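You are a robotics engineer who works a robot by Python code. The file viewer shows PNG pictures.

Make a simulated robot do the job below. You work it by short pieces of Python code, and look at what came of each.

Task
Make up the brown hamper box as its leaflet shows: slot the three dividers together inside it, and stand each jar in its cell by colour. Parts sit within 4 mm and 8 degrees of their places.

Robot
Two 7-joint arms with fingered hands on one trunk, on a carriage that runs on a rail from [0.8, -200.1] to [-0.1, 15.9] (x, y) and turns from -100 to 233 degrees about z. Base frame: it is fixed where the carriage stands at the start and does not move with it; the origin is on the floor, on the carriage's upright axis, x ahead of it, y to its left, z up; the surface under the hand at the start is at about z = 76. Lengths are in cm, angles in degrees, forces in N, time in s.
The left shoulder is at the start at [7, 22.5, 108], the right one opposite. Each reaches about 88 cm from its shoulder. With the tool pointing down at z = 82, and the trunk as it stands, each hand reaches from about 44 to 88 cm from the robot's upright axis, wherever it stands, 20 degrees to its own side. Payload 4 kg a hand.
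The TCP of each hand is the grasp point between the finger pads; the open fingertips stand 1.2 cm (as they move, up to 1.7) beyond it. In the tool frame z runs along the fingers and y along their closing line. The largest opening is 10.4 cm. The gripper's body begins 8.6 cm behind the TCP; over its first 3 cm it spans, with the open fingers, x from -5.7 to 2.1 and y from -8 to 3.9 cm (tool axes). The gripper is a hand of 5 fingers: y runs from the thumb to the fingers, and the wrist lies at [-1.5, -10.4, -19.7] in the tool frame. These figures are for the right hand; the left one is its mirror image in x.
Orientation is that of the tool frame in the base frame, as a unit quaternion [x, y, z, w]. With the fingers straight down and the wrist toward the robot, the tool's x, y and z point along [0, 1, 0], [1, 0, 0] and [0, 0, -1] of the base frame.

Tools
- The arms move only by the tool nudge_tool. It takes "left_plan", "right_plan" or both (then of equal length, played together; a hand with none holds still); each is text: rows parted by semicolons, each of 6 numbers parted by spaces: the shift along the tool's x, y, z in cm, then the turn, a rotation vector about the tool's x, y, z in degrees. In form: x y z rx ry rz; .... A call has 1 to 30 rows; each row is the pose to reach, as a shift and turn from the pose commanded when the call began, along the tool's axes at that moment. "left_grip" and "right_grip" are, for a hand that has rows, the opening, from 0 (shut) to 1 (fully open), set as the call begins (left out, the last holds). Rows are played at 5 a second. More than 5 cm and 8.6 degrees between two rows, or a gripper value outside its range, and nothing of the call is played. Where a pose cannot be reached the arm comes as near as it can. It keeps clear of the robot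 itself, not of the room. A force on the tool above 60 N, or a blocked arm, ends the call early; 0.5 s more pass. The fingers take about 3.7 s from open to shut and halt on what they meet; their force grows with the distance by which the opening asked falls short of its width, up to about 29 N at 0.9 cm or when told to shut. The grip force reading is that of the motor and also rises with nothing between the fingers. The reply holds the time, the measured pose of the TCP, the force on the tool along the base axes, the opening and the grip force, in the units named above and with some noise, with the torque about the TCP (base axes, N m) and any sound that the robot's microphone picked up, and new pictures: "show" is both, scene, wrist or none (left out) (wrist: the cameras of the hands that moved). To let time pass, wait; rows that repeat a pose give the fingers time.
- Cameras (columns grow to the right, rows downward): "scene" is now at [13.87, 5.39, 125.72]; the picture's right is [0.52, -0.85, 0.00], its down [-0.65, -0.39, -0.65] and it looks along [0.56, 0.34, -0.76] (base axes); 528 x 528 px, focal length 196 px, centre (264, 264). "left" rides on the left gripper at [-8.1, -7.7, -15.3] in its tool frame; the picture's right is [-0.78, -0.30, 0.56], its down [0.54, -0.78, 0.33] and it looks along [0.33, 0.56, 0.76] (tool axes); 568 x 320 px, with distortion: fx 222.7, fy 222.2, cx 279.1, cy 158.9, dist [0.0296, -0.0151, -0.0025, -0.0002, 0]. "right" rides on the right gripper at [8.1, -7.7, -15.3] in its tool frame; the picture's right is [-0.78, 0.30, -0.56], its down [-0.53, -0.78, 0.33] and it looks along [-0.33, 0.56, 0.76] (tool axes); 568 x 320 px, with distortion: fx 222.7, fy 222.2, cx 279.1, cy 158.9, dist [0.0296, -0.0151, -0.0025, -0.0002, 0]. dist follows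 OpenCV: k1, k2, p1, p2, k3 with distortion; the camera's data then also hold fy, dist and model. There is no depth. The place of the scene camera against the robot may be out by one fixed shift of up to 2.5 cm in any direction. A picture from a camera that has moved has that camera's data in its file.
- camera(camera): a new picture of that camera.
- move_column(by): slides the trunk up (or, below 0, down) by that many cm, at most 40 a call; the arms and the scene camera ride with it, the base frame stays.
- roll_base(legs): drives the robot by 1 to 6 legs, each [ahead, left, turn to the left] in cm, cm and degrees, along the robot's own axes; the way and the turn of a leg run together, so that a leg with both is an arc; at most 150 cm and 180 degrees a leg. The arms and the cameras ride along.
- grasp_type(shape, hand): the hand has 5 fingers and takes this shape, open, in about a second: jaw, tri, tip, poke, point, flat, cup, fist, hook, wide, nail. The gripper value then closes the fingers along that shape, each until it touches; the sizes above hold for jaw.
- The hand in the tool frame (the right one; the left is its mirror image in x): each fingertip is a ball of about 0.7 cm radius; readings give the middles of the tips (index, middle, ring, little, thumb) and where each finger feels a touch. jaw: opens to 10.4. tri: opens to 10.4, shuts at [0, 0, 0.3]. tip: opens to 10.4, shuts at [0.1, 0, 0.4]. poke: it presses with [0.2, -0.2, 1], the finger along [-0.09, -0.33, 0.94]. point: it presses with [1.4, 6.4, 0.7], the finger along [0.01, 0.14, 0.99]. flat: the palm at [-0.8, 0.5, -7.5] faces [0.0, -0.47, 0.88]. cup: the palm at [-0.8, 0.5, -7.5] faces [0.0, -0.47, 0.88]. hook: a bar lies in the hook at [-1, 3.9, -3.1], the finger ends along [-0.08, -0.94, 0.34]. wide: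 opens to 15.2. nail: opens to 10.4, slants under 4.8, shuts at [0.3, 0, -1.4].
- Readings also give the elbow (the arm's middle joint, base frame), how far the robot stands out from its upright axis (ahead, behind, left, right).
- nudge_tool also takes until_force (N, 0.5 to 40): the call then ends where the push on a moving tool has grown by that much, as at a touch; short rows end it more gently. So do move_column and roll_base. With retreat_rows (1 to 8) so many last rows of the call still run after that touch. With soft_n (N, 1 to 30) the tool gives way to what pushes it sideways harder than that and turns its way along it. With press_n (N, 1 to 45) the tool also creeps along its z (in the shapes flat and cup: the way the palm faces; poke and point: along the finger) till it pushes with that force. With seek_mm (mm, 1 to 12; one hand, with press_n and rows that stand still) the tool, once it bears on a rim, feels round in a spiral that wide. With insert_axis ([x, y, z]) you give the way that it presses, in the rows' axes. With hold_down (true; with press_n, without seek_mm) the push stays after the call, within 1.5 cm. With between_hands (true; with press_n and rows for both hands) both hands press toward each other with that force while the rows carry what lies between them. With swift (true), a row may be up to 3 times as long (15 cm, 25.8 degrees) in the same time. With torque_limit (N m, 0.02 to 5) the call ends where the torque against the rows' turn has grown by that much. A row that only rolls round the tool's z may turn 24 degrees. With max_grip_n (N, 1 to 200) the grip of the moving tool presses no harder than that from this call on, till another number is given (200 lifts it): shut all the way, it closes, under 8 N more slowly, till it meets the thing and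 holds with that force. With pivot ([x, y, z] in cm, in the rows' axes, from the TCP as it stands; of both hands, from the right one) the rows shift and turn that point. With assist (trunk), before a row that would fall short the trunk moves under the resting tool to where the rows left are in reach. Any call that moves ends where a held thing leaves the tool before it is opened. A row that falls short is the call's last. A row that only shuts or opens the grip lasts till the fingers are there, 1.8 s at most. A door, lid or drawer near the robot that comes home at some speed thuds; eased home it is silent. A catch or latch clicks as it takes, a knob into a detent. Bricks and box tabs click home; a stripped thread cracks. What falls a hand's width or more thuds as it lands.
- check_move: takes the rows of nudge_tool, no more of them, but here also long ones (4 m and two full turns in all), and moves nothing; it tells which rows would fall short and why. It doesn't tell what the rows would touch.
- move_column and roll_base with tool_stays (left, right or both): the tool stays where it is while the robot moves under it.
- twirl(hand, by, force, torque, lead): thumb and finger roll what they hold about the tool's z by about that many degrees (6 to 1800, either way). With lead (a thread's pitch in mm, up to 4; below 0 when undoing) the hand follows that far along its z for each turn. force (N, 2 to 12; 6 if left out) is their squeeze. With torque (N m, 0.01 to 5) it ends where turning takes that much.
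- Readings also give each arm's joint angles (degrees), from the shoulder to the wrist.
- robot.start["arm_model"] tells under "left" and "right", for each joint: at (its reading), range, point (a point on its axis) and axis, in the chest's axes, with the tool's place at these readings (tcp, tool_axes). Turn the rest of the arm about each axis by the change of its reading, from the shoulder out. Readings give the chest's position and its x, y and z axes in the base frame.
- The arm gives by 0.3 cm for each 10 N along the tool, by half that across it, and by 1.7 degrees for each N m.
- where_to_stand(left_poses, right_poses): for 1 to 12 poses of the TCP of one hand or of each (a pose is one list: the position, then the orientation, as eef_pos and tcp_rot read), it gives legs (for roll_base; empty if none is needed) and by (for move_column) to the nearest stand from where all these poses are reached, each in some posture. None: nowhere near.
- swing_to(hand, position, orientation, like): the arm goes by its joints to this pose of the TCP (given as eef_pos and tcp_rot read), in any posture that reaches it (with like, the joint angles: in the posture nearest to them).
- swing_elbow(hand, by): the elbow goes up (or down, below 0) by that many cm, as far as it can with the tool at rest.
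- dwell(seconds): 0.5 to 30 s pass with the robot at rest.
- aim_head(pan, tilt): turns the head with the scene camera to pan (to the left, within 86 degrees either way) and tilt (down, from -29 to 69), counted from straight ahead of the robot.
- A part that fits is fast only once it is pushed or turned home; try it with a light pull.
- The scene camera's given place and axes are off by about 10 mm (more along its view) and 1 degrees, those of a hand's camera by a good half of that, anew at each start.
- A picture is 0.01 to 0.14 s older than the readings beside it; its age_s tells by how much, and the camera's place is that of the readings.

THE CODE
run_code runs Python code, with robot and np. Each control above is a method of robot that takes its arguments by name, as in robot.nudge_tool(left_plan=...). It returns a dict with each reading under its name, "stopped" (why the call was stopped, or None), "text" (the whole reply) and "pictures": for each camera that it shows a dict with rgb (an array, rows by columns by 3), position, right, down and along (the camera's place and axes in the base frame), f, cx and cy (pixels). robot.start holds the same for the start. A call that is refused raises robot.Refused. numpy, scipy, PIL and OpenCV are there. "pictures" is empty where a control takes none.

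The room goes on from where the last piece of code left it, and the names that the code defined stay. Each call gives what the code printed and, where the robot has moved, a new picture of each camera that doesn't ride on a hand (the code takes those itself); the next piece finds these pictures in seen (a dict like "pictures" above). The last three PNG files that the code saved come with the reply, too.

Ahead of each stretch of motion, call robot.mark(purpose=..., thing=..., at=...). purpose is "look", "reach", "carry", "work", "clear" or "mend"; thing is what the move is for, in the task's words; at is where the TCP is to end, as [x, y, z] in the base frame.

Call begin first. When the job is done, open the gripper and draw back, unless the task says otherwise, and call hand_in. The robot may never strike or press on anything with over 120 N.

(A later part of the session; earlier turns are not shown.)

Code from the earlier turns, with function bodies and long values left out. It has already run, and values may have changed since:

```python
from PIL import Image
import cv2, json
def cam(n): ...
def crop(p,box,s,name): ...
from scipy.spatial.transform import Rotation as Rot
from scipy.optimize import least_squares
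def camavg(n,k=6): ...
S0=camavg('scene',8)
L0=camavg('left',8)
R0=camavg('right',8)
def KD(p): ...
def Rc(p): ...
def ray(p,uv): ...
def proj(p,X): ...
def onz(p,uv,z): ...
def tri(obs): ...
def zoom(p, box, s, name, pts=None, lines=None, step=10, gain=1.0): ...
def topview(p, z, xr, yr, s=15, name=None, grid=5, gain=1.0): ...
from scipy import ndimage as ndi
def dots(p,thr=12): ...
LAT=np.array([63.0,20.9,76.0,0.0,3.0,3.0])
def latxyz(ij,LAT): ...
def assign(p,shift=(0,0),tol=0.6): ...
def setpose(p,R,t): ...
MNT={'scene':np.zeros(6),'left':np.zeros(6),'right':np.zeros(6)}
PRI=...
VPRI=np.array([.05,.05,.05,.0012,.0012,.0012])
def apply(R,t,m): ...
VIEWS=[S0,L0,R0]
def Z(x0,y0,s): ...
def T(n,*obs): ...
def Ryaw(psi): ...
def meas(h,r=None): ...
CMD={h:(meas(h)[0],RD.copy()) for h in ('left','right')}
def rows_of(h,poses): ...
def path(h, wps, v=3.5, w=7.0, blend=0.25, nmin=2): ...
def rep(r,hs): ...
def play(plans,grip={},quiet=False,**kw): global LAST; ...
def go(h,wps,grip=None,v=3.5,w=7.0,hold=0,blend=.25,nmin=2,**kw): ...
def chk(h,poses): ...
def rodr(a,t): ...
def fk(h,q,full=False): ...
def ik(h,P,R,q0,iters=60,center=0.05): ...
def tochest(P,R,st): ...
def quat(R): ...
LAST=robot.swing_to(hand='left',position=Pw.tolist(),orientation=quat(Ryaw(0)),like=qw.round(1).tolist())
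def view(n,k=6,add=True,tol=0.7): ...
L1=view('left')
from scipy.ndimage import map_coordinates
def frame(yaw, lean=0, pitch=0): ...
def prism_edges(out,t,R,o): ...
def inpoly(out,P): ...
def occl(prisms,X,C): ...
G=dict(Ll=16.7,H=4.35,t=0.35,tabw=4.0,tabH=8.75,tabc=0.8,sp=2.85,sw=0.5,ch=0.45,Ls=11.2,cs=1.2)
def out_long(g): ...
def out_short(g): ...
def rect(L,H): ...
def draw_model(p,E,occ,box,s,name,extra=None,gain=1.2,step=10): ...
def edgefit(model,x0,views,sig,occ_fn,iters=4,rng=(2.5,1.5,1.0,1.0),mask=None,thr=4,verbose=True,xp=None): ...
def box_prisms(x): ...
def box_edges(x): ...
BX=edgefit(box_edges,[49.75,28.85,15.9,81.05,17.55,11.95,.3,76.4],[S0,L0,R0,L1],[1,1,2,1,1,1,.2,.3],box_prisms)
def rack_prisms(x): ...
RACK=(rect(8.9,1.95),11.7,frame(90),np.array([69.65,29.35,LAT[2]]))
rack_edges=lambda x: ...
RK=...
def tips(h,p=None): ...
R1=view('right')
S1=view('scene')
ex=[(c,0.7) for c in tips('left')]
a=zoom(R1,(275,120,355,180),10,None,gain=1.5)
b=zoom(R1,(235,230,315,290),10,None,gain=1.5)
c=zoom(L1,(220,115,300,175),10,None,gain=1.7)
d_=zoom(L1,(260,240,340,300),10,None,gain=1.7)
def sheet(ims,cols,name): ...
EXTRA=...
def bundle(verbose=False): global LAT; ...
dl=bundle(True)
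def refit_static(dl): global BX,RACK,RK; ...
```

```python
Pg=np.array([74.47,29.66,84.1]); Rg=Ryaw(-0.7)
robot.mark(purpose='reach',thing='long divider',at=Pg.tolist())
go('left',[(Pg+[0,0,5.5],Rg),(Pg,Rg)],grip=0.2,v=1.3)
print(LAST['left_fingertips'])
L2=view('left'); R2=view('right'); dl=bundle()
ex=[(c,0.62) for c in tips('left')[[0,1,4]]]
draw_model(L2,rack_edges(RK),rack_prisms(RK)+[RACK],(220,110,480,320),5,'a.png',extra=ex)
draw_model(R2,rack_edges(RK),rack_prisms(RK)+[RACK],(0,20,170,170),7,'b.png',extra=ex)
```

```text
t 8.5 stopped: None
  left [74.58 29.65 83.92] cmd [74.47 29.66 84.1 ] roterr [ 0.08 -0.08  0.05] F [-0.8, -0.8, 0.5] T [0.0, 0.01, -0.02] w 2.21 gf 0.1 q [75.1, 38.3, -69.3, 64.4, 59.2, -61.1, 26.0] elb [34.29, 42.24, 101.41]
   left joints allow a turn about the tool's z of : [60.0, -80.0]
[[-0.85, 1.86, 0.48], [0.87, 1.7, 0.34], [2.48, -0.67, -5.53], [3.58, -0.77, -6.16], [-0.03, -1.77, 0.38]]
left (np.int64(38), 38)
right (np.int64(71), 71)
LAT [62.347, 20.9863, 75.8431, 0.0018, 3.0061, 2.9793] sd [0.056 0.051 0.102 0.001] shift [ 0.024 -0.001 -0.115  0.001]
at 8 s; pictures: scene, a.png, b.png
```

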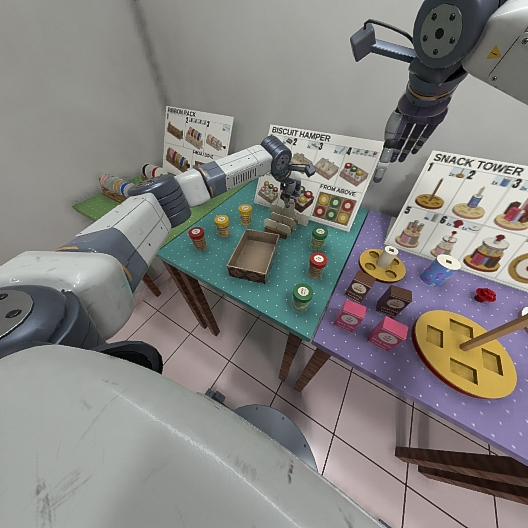

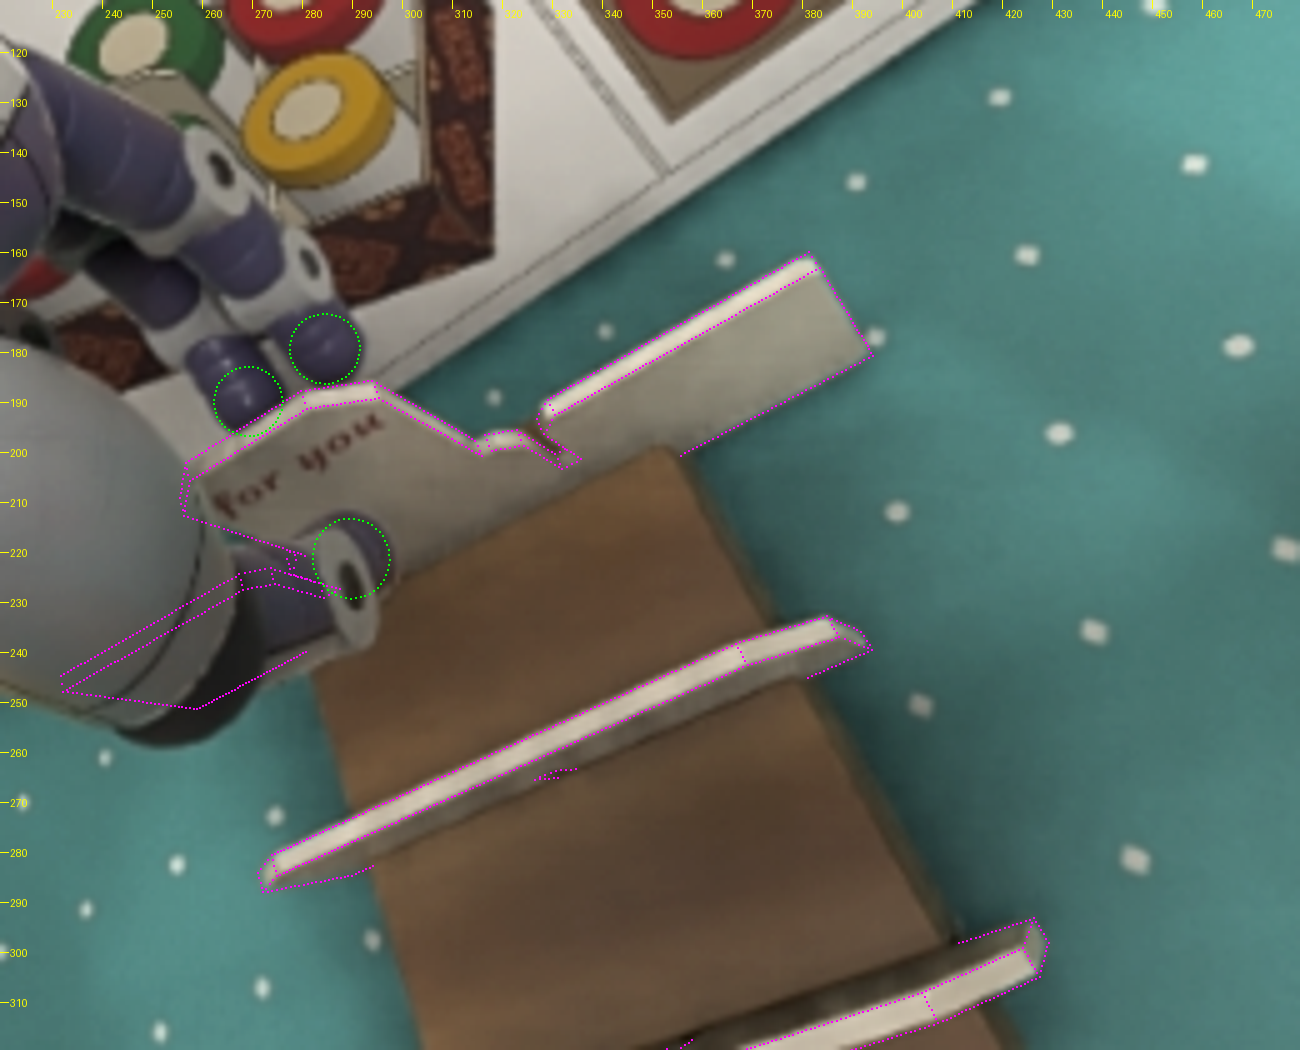

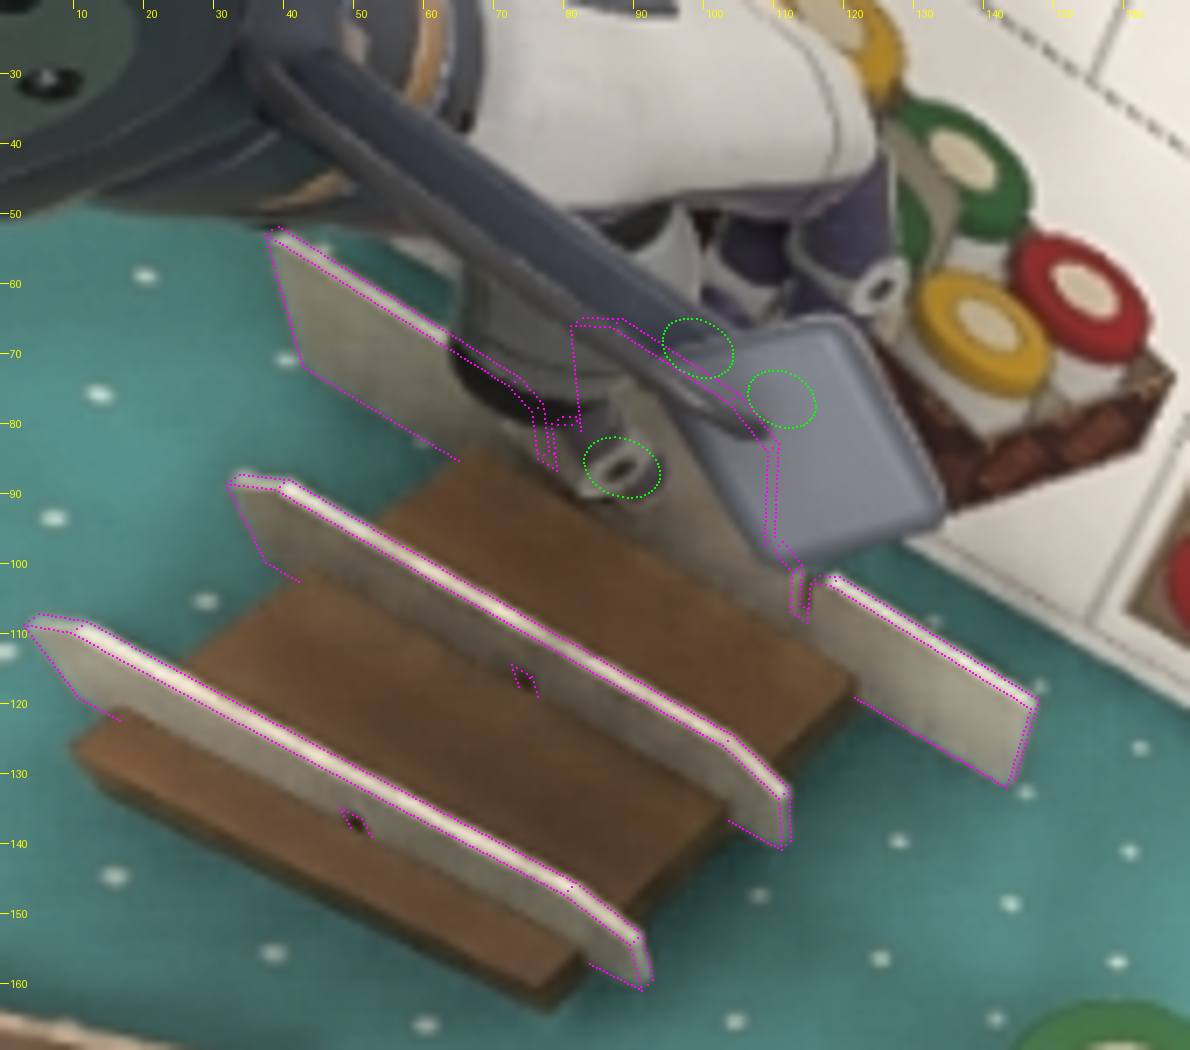

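```python
refit_static(dl)
go('left',[(Pg+[-0.12,0,0],Rg)],grip=0.0,hold=5,max_grip_n=12)
print(LAST['left_fingertips'])
L3=view('left'); R3=view('right')
def localize(p):
    def f(dv):
        q=dict(p); setpose(q,*apply(*apply(p['R0'],p['t0'],dv),MNT[p['name']]))
        return np.r_[((proj(q,latxyz(p['ij'],LAT))-p['uv'])/0.2).ravel(),dv/VPRI]
    r=least_squares(f,np.zeros(6),x_scale=VPRI,loss='soft_l1'); p['dv']=r.x; setpose(p,*apply(*apply(p['R0'],p['t0'],r.x),MNT[p['name']]))
    print(' loc',p['name'],r.x[:3].round(2),np.degrees(r.x[3:]).round(2),'rms',(0.2*np.sqrt((r.fun[:-6]**2).mean())).round(2))
localize(L3); localize(R3)
def div_prism(x,kind): return ((out_long if kind=='long' else out_short)(G),G['t'],frame(*x[3:6]),np.array(x[:3]))
HANDPOLY=[(0,0),(200,100),(240,110),(275,135),(296,175),(296,190),(280,186),(262,196),(266,203),(285,197),(296,203),(297,228),(268,250),(245,258),(200,240),(150,320),(0,320)]
def handmask(p,X,uv):
    if p['name']=='left': return ~inpoly(HANDPOLY,uv)
    return np.ones(len(X),bool)
def fit_div(x0,kind,views,mask=handmask,occ=[],rng=(2.5,1.5,1,1),sig=(.5,.5,.5,3,3,3)):
    return edgefit(lambda x:prism_edges(*div_prism(x,kind)),x0,views,sig,lambda x:[div_prism(x,kind)]+occ,mask=mask,rng=rng,iters=len(rng))
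D3=fit_div([RK[10],RK[11],RK[9],RK[12],RK[13],0],'long',[L3,R3],occ=[RACK])
ex=[(c,0.62) for c in tips('left')[[0,1,4]]]
draw_model(L3,prism_edges(*div_prism(D3,'long')),[div_prism(D3,'long'),RACK],(220,110,480,320),5,'a.png',extra=ex)
```

```text
fit [49.635, 29.324, 15.831, 80.826, 17.674, 12.029, 0.328, 76.26]
 sd [0.003, 0.003, 0.028, 0.007, 0.007, 0.007, 0.004, 0.016] [(295, 0.19), (685, 0.09), (285, 0.1), (95, 0.1)]
fit [16.859, 4.436, 0.328, 4.031, 8.867, 0.827, 2.876, 11.29, 1.199, 76.663, 74.099, 29.697, 89.351, 3.372, 69.606, 29.748, 89.382, -0.47, 65.097, 29.794, 89.314, -0.269]
 sd [0.024, 0.029, 0.004, 0.021, 0.048, 0.032, 0.015, 0.024, 0.024, 0.029, 0.013, 0.007, 0.039, 0.174, 0.016, 0.014, 0.071, 0.218, 0.013, 0.014, 0.058, 0.173] [(162, 0.27), (355, 0.24), (515, 0.1), (424, 0.1)]
t 11.1 stopped: None
  left [74.25 29.56 84.15] cmd [74.35 29.66 84.1 ] roterr [ 0.08 -0.08  0.05] F [0.0, -0.3, -0.1] T [0.0, -0.01, -0.02] w 0.04 gf 11.9 q [75.0, 38.8, -69.3, 65.3, 59.0, -61.3, 26.5] elb [34.08, 42.37, 101.35]
   left_mean force : [0.27, -0.11, -0.02]
   left_touch : [[-0.92, 0.02, 0.35], [0.91, 0.02, 0.37], None, None, [-0.05, -0.33, 0.18]]
   right_mean force : [0.1, 0.03, 0.16]
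   left joints allow a turn about the tool's z of : [60.0, -90.0]
[[-0.98, 0.58, 0.32], [0.96, 0.45, 0.35], [2.54, -0.59, -6.54], [3.64, -0.63, -7.0], [-0.01, -0.84, 0.24]]
left (np.int64(41), 41)
right (np.int64(70), 70)
 loc left [-0.01 -0.08 -0.11] [-0.05 -0.11 -0.03] rms 0.38
 loc right [-0. -0. -0.] [-0.01 -0.   -0.01] rms 0.09
fit [74.014, 29.673, 76.658, 89.829, 3.835, -0.08]
 sd [0.013, 0.012, 0.033, 0.073, 0.092, 0.14] [(155, 0.17), (198, 0.33)]
at 11 s; pictures: scene, a.png
```

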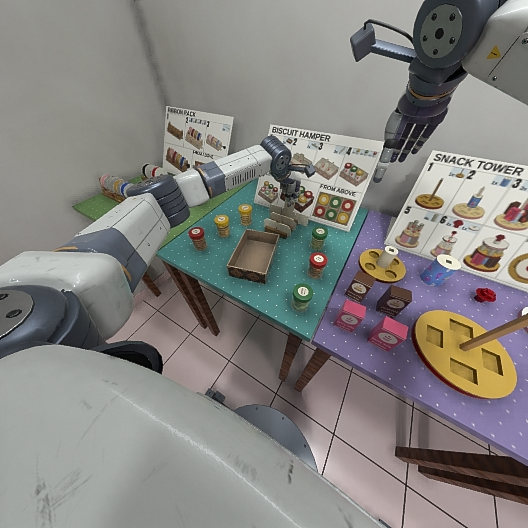

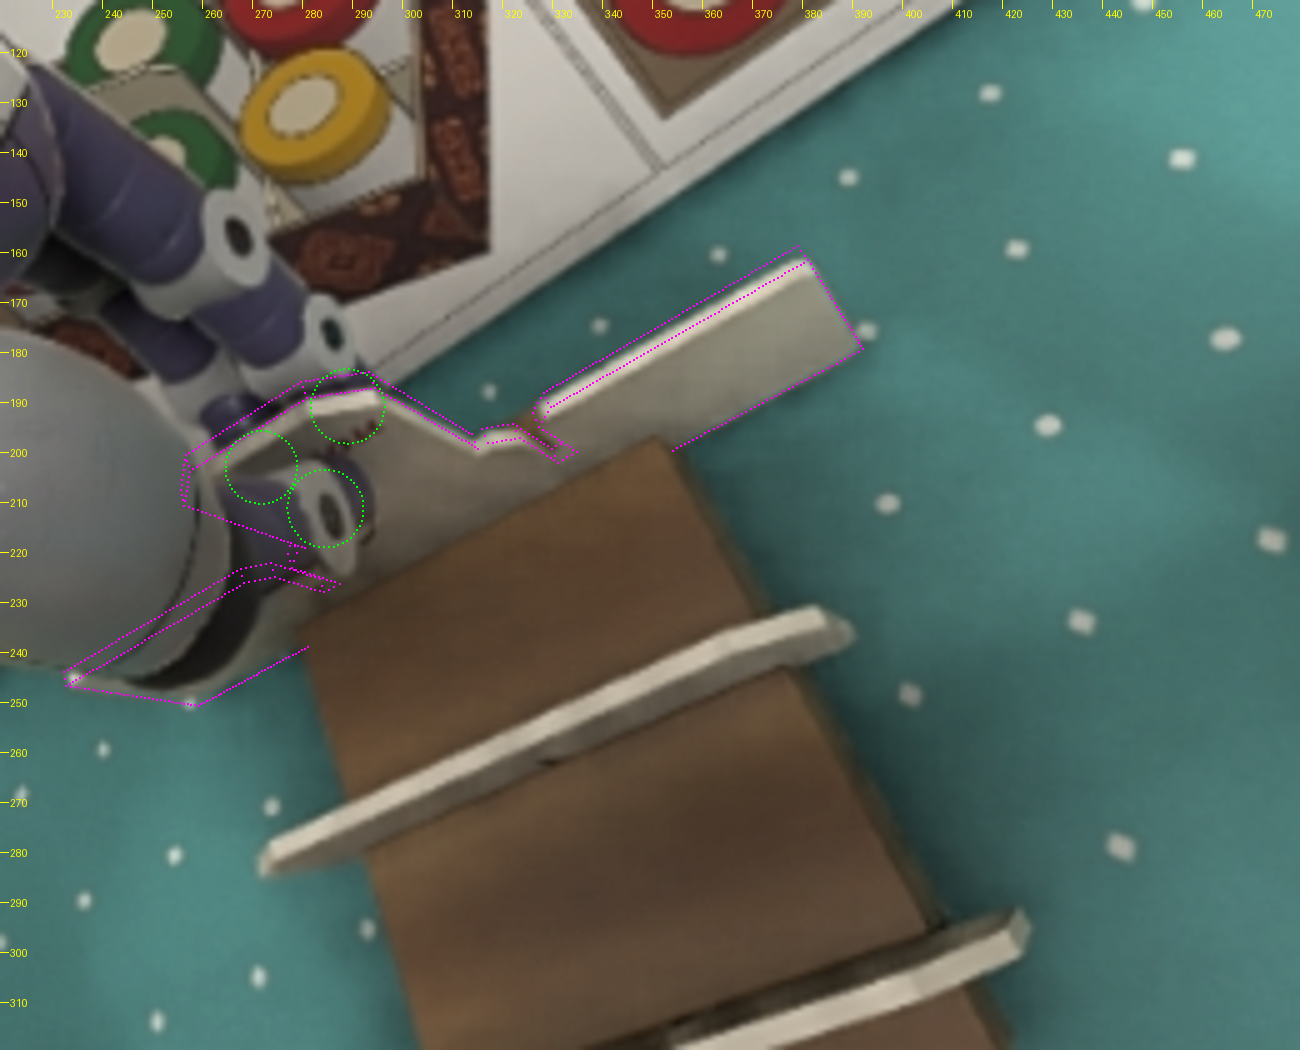

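```python
from scipy.optimize import minimize
def div_score_fn(x0,kind,views,mask,occ,sm=0.8):
    out=np.array((out_long if kind=='long' else out_short)(G)); t=G['t']; I3=np.eye(3); z3=np.zeros(3)
    E=np.array(prism_edges(out,t,I3,z3)); P=[];Tg=[]
    for a,b in E:
        n=int(np.linalg.norm(b-a)/0.25)
        for k in range(n): P.append(a+(b-a)*(k+.5)/n); Tg.append((b-a)/np.linalg.norm(b-a))
    P=np.array(P);Tg=np.array(Tg); TP=[]
    for i in range(len(out)):
        a,b=out[i],out[(i+1)%len(out)]
        if b[0]<a[0]-0.5:
            n=int((a[0]-b[0])/0.25); TP+=[(c[0],0,c[1]+.01) for c in a+(b-a)*((np.arange(n)+.5)/n)[:,None]]
    TP=np.array(TP); data=[]; R=frame(*x0[3:6]); o=np.array(x0[:3])
    for p in views:
        H,W=p['rgb'].shape[:2]; sel=[]
        for Q in (P,TP):
            X=o+Q@R.T; uv=proj(p,X)
            sel.append(~occl([div_prism(x0,kind)]+occ,X,p['position'])&mask(p,X,uv)&(uv[:,0]>5)&(uv[:,0]<W-6)&(uv[:,1]>5)&(uv[:,1]<H-6))
        im=ndi.gaussian_filter(p['rgb'].astype(np.float32),(sm,sm,0))
        if sel[0].sum()>5 and sel[1].sum()>2: data.append((p,im,P[sel[0]],Tg[sel[0]],TP[sel[1]]))
    samp=lambda im,uv:np.stack([map_coordinates(im[...,c],[uv[:,1],uv[:,0]],order=1,mode='nearest') for c in range(3)],-1)
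    def score(x):
        R=frame(*x[3:6]); o=np.array(x[:3]); s=0
        for p,im,P_,T_,TP_ in data:
            X=o+P_@R.T; uv=proj(p,X); tg=proj(p,X+1e-3*T_@R.T)-uv; tg/=np.linalg.norm(tg,axis=1)[:,None]; nn=np.c_[-tg[:,1],tg[:,0]]*.6
            s+=np.minimum(np.linalg.norm(samp(im,uv+nn)-samp(im,uv-nn),axis=1),35).sum()
            s+=0.5*samp(im,proj(p,o+TP_@R.T)).mean(1).sum()
        return s
    return score
def find_div(x0,kind,views,mask=handmask,occ=[],sig=(.2,.2,.15,1.5,2,1),hp=0,n=1500,seed=0):
    # random search about a pivot hp above the bottom edge, then edge refinement
    x0=np.array(x0,float); sc=div_score_fn(x0,kind,views,mask,occ); rs=np.random.RandomState(seed); sig=np.array(sig,float)
    piv=x0[:3]+frame(*x0[3:6])[:,2]*hp
    def mk(d):
        a=x0[3:6]+d[3:]*sig[3:]; return np.r_[piv+d[:3]*sig[:3]-frame(*a)[:,2]*hp,a]
    f=lambda d:-sc(mk(d))+15*(d@d)
    D=rs.randn(n,6); v=np.array([f(d) for d in D]); best=None
    for k in np.argsort(v)[:3]:
        r=minimize(f,D[k],method='Powell',options=dict(xtol=1e-2,ftol=1e-4,maxfev=500,direc=np.eye(6)*.2))
        if best is None or r.fun<best.fun: best=r
    return fit_div(mk(best.x),kind,views,mask,occ,rng=(1.2,1,1))
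D3=find_div([RK[10],RK[11],RK[9],RK[12],RK[13],0],'long',[L3,R3],occ=[RACK],hp=4)
def inhand(x,p,h='left'):
    # pose of the part in the tool frame, with the tool pose refined through the hand's own camera
    P,R=toolpose(p); Rr=R.T@frame(*x[3:6]); return R.T@(x[:3]-P),Rr
def toolpose(p):
    R,t=apply(p['R0'],p['t0'],p.get('dv',np.zeros(6))); Rt=R@CAMT[p['name']][0].T; return t-Rt@CAMT[p['name']][1],Rt
CAMT={}
for h in ('left','right'):
    vs=[v for v in VIEWS if v['name']==h and 'state' in v]
    ts=[v['state'][h][1].T@(v['t0']-v['state'][h][0]) for v in vs]; print(np.round(ts,3))
    CAMT[h]=(Rot.from_matrix([v['state'][h][1].T@v['R0'] for v in vs]).mean().as_matrix(),np.mean(ts,0))
print(inhand(D3,L3))
draw_model(L3,prism_edges(*div_prism(D3,'long')),[div_prism(D3,'long'),RACK],(220,130,420,280),6,'a.png')
r=robot.camera(camera='left'); print(r['text']); zoom(r['pictures']['left'],(220,110,480,320),5,'b.png')
```

```text
fit [74.073, 29.668, 76.736, 89.185, 1.239, 0.087]
 sd [0.012, 0.011, 0.032, 0.065, 0.08, 0.134] [(199, 0.1), (198, 0.15)]
[[ -8.056  -7.726 -15.403]
 [ -8.055  -7.587 -15.442]
 [ -7.974  -7.539 -15.192]]
[[  8.01  -7.72 -15.33]
 [  8.02  -7.71 -15.34]
 [  8.01  -7.71 -15.33]]
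(array([ 0.12155477, -0.28086786,  7.37570597]), array([[ 0.99999026,  0.00393014,  0.00200814],
       [ 0.00388125, -0.99970937,  0.02379317],
       [ 0.00210107, -0.02378515, -0.99971489]]))
taken
at 11 s; pictures: a.png, b.png
```

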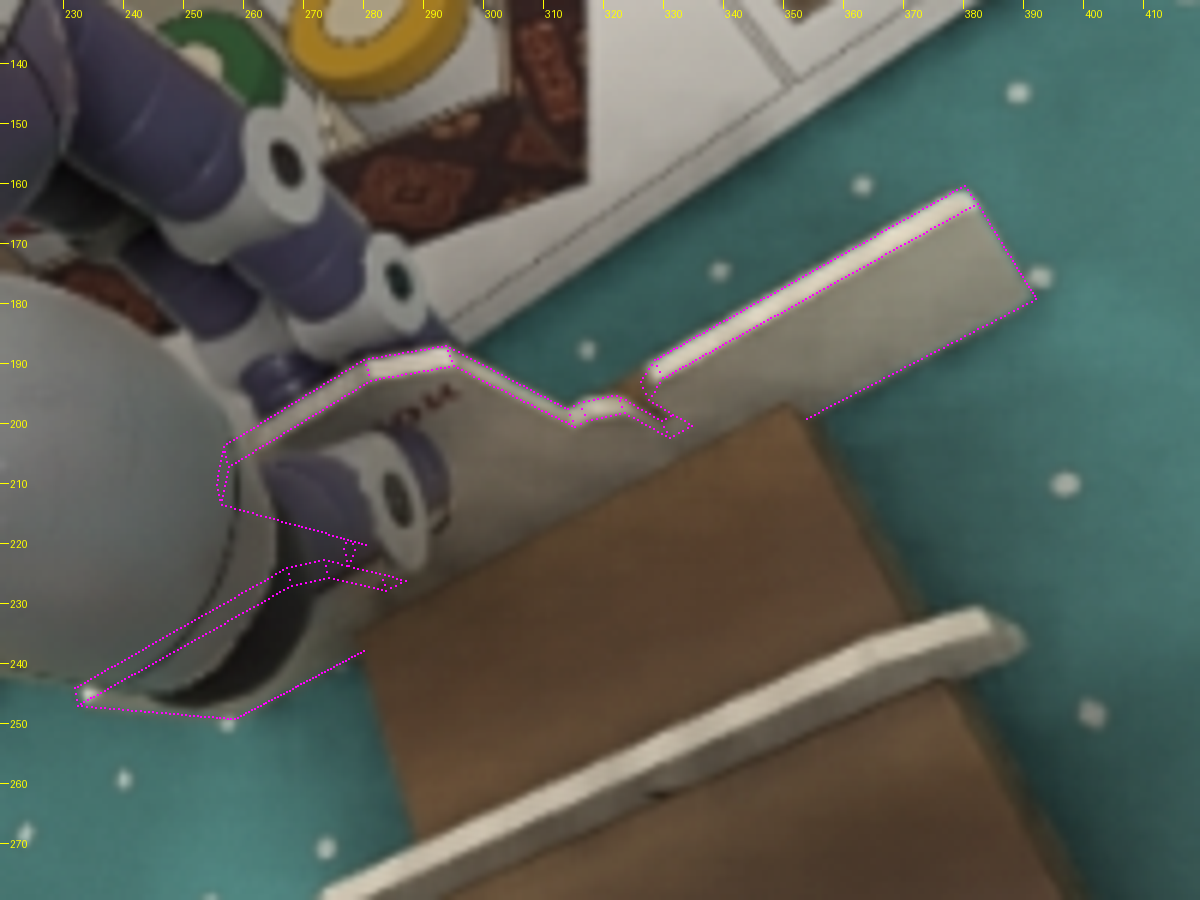

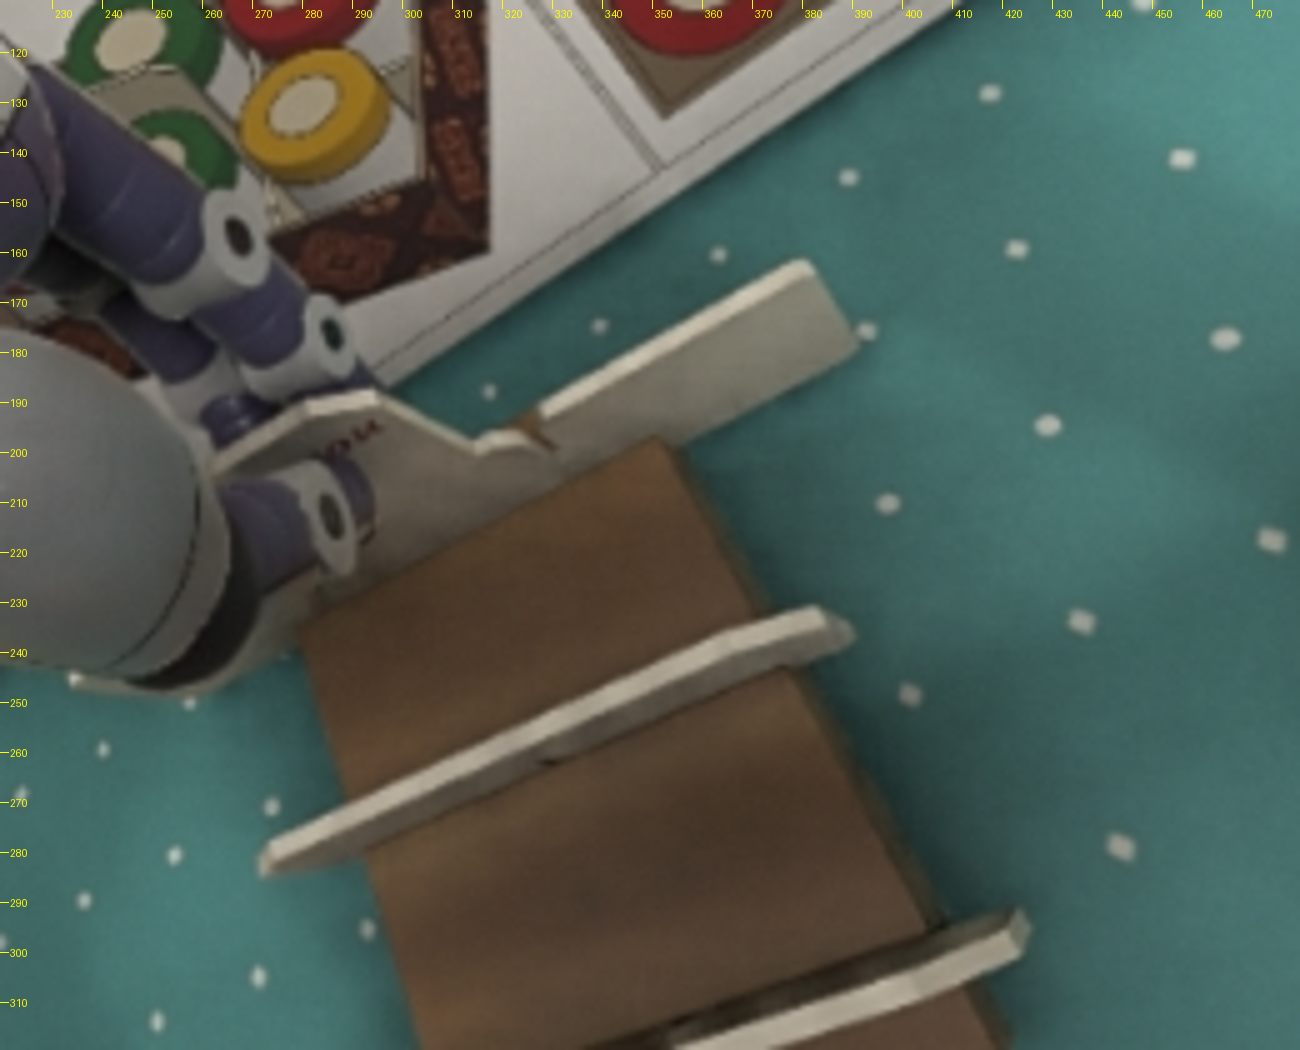

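```python
CAMT['left']=(CAMT['left'][0],np.array([-8.07,-7.68,-15.32])); CAMT['right']=(CAMT['right'][0],np.array([8.07,-7.68,-15.32]))
def dots(p,thr=14):
    s=20; xr=(34,80); yr=(3,61); z=LAT[2]
    im=np.array(topview(p,z,xr,yr,s,None,0)); med=cv2.medianBlur(im,31).astype(np.float32)
    teal=(med[...,1]>med[...,0]*1.3)&(med[...,2]>med[...,0]*1.25)&(abs(med[...,1]-med[...,2])<0.15*med[...,1])
    d=im[...,0].astype(np.float32)-med[...,0]; g=ndi.gaussian_filter(d,2.5); ds=ndi.gaussian_filter(d,1)
    mx=(g==ndi.maximum_filter(g,21))&(g>thr)&teal; out=[]; w=15; yy,xx=np.mgrid[-w:w+1,-w:w+1]; rr=np.hypot(xx,yy)
    for v,u in zip(*np.nonzero(mx)):
        if u<w or v<w or u>=g.shape[1]-w or v>=g.shape[0]-w: continue
        q=ds[v-w:v+w+1,u-w:u+w+1]
        if abs(q[(rr>12)&(rr<15)]).max()>0.35*q.max(): continue
        q=np.clip(q-0.3*q.max(),0,0.45*q.max())*(rr<12)
        out.append((xr[1]-(v+(q*yy).sum()/q.sum())/s,yr[1]-(u+(q*xx).sum()/q.sum())/s,z))
    return proj(p,np.array(out)) if out else np.zeros((0,2))
for v in VIEWS: v['dots']=dots(v); assign(v,tol=0.25)
dl=bundle(True)
for v in (L1,L2,L3): print((toolpose(v)[0]-v['cmd']['left'][0]).round(2))
refit_static(dl)
D3=find_div(D3+np.r_[dl[:3],0,0,0],'long',[L3,R3],occ=[RACK],hp=4,n=300)
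IH=inhand(D3,L3)
def tool_for(IH,o,yaw):
    R=frame(yaw)@IH[1].T; return np.array(o)-R@IH[0],R
Ph,Rh=tool_for(IH,(BX[0],BX[1],BX[3]+1.3),BX[2]); print(Ph,Rh.round(3))
robot.mark(purpose='carry',thing='long divider',at=tool_for(IH,(BX[0],BX[1],BX[7]),BX[2])[0].tolist())
P0,R0_=CMD['left']
go('left',[(P0+[0.05,0,3.5],R0_),(P0+[0,0,8.5],R0_),(Ph+[1.5,0,2.5],Rh),(Ph,Rh)],v=1.9,w=6)
print(LAST['left_fingertips'])
```

```text
scene [1.07 1.73 0.19] [0.13 0.04 0.07] sd [0.11 0.1  0.1 ]
left [-0.22  0.12  0.02] [ 0.46  0.48 -0.49] sd [0.06 0.06 0.08]
right [-0.75 -0.08 -0.49] [-0.74  0.16 -0.21] sd [0.06 0.06 0.09]
scene 134 rms 0.172 [ 0.   -0.01 -0.01] [ 0.01 -0.    0.  ] []
left 149 rms 0.126 [0.02 0.07 0.03] [-0.05 -0.03  0.01] []
right 77 rms 0.115 [ 0.  0. -0.] [-0. -0.  0.] []
left 69 rms 0.103 [ 0.   -0.02  0.07] [ 0.01 -0.02 -0.04] [array([-0.6,  0.5, -0.4, -0.3, -1. , -0.5])]
right 75 rms 0.098 [-0.    0.01  0.01] [-0.  0.  0.] [array([-0.2,  0.4, -0.5,  1. , -0.1,  1.5,  0.3, -0.3])]
scene 135 rms 0.17 [-0.    0.01  0.01] [-0.01  0.   -0.  ] []
left 40 rms 0.244 [-0.01  0.01 -0.03] [0.08 0.13 0.05] []
right 74 rms 0.102 [-0.01 -0.01 -0.  ] [-0.01  0.   -0.01] []
left 43 rms 0.144 [-0.02 -0.06 -0.07] [-0.03 -0.07 -0.03] []
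right 74 rms 0.097 [-0.   -0.   -0.01] [-0.01  0.   -0.01] []
LAT [62.351, 20.9957, 75.8279, 0.002, 3.0072, 2.9804] sd [0.055 0.05  0.097 0.001] shift [ 0.004  0.009 -0.015  0.   ]
[ 0.03 -0.03  0.01]
[ 0.16 -0.01 -0.05]
[ 0.06 -0.06 -0.  ]
fit [49.63, 29.331, 15.844, 80.814, 17.683, 12.031, 0.328, 76.244]
 sd [0.003, 0.003, 0.028, 0.007, 0.007, 0.007, 0.004, 0.016] [(295, 0.2), (685, 0.09), (285, 0.1), (95, 0.1)]
fit [16.873, 4.44, 0.328, 4.032, 8.872, 0.826, 2.879, 11.295, 1.199, 76.647, 74.108, 29.71, 89.349, 3.369, 69.612, 29.759, 89.387, -0.468, 65.101, 29.806, 89.317, -0.274]
 sd [0.024, 0.029, 0.004, 0.021, 0.048, 0.032, 0.015, 0.024, 0.024, 0.029, 0.013, 0.007, 0.039, 0.172, 0.016, 0.014, 0.071, 0.218, 0.013, 0.014, 0.057, 0.172] [(163, 0.29), (356, 0.24), (513, 0.1), (424, 0.09)]
fit [74.076, 29.682, 76.731, 89.189, 1.241, 0.082]
 sd [0.012, 0.012, 0.032, 0.065, 0.08, 0.134] [(199, 0.1), (198, 0.16)]
[49.58997315 29.14126837 89.48649183] [[ 0.961  0.276  0.008]
 [ 0.276 -0.961 -0.022]
 [ 0.001  0.024 -1.   ]]
t 15.8 stopped: None
  left [49.53 29.16 89.39] cmd [49.59 29.14 89.49] roterr [-0.03 -0.08  0.29] F [-0.2, 0.0, -1.1] T [0.01, -0.02, 0.04] w 0.02 gf 12.1 q [64.5, 69.6, -56.7, 102.3, 110.3, -73.0, -45.8] elb [19.59, 54.09, 103.05]
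   left_touch : [[-0.83, -0.02, 0.45], [0.83, 0.01, 0.3], None, None, [0.02, -0.22, 0.34]]
   left joints allow a turn about the tool's z of : [140.0, -190.0]
[[-0.9, 0.45, 0.44], [0.96, 0.45, 0.35], [2.44, -0.53, -6.48], [3.68, -0.62, -7.09], [-0.01, -0.84, 0.24]]
at 16 s; pictures: scene
```

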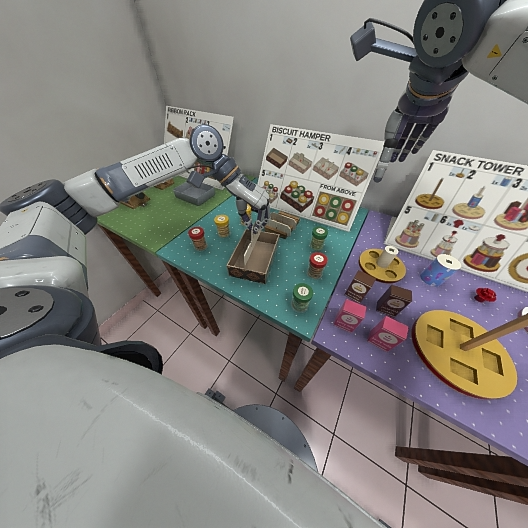

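```python
L4=view('left'); S4=view('scene'); R4=view('right'); dl=bundle(True); refit_static(dl)
def from_hand(IH,p):
    P,R=toolpose(p); return np.r_[P+R@IH[0],Rot.from_matrix(R@IH[1]).as_euler('ZXY',degrees=True)]
x0=from_hand(IH,L4); print(x0.round(2))
D4=find_div(x0,'long',[L4,S4,R4],hp=7.2,sig=(.1,.1,.1,2,2.5,1))
E=prism_edges(*div_prism(D4,'long'))+box_edges(BX); oc=[div_prism(D4,'long')]+box_prisms(BX)
draw_model(L4,E,oc,(200,90,480,300),5,'a.png')
draw_model(S4,E,oc,(215,195,300,290),12,'b.png')
zoom(L4,(200,90,480,300),5,'c.png',gain=1.2)
```

```text
left (np.int64(74), 74)
scene (np.int64(128), 128)
right (np.int64(86), 87)
scene [1.09 1.68 0.17] [0.09 0.01 0.09] sd [0.09 0.09 0.08]
left [-0.25  0.11  0.01] [ 0.39  0.51 -0.44] sd [0.05 0.04 0.07]
right [-0.74 -0.08 -0.48] [-0.74  0.12 -0.21] sd [0.06 0.05 0.08]
scene 134 rms 0.171 [-0.   -0.   -0.01] [ 0.01  0.   -0.  ] []
left 149 rms 0.123 [0.02 0.08 0.03] [-0.01 -0.04 -0.03] []
right 77 rms 0.117 [ 0.  0. -0.] [-0. -0.  0.] []
left 69 rms 0.108 [ 0.02 -0.03  0.08] [ 0.03 -0.03 -0.07] [array([-0.5,  0.5, -0.3, -0.3, -0.9, -0.5])]
right 75 rms 0.101 [-0.    0.01  0.01] [0.   0.01 0.01] [array([-0.2,  0.4, -0.5,  1. , -0. ,  1.5,  0.3, -0.3])]
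scene 135 rms 0.17 [-0.    0.02  0.02] [-0.01  0.   -0.01] []
left 40 rms 0.238 [ 0.    0.02 -0.02] [0.1  0.14 0.01] []
right 74 rms 0.105 [-0.01 -0.   -0.  ] [-0.01  0.   -0.  ] []
left 43 rms 0.147 [-0.01 -0.05 -0.06] [-0.02 -0.06 -0.06] []
right 74 rms 0.099 [-0.   -0.   -0.01] [-0.01  0.   -0.  ] []
left 74 rms 0.17 [-0.03 -0.02 -0.03] [-0.09 -0.    0.14] []
scene 128 rms 0.173 [ 0.01 -0.02 -0.01] [-0.   -0.    0.01] []
right 86 rms 0.112 [-0. -0.  0.] [-0.   -0.   -0.01] []
LAT [62.3368, 21.0067, 75.8239, 0.0022, 3.0067, 2.981] sd [0.041 0.036 0.094 0.001] shift [-0.014  0.011 -0.004  0.   ]
fit [49.619, 29.34, 15.856, 80.81, 17.679, 12.034, 0.328, 76.237]
 sd [0.003, 0.003, 0.028, 0.007, 0.007, 0.007, 0.004, 0.016] [(295, 0.2), (685, 0.09), (285, 0.1), (95, 0.09)]
fit [16.88, 4.438, 0.328, 4.033, 8.867, 0.827, 2.883, 11.3, 1.199, 76.636, 74.096, 29.726, 89.354, 3.422, 69.599, 29.774, 89.397, -0.414, 65.088, 29.82, 89.328, -0.231]
 sd [0.024, 0.029, 0.004, 0.021, 0.048, 0.032, 0.015, 0.023, 0.024, 0.029, 0.013, 0.007, 0.039, 0.172, 0.016, 0.014, 0.071, 0.218, 0.013, 0.014, 0.057, 0.172] [(163, 0.29), (356, 0.25), (512, 0.09), (424, 0.09)]
[ 4.965e+01  2.930e+01  8.199e+01  1.602e+01 -1.000e-02 -5.000e-02]
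fit [49.458, 29.67, 81.986, 14.49, 3.323, 0.825]
 sd [0.009, 0.009, 0.025, 0.078, 0.067, 0.141] [(269, 0.1), (89, 0.4)]
at 16 s; pictures: a.png, b.png, c.png
```

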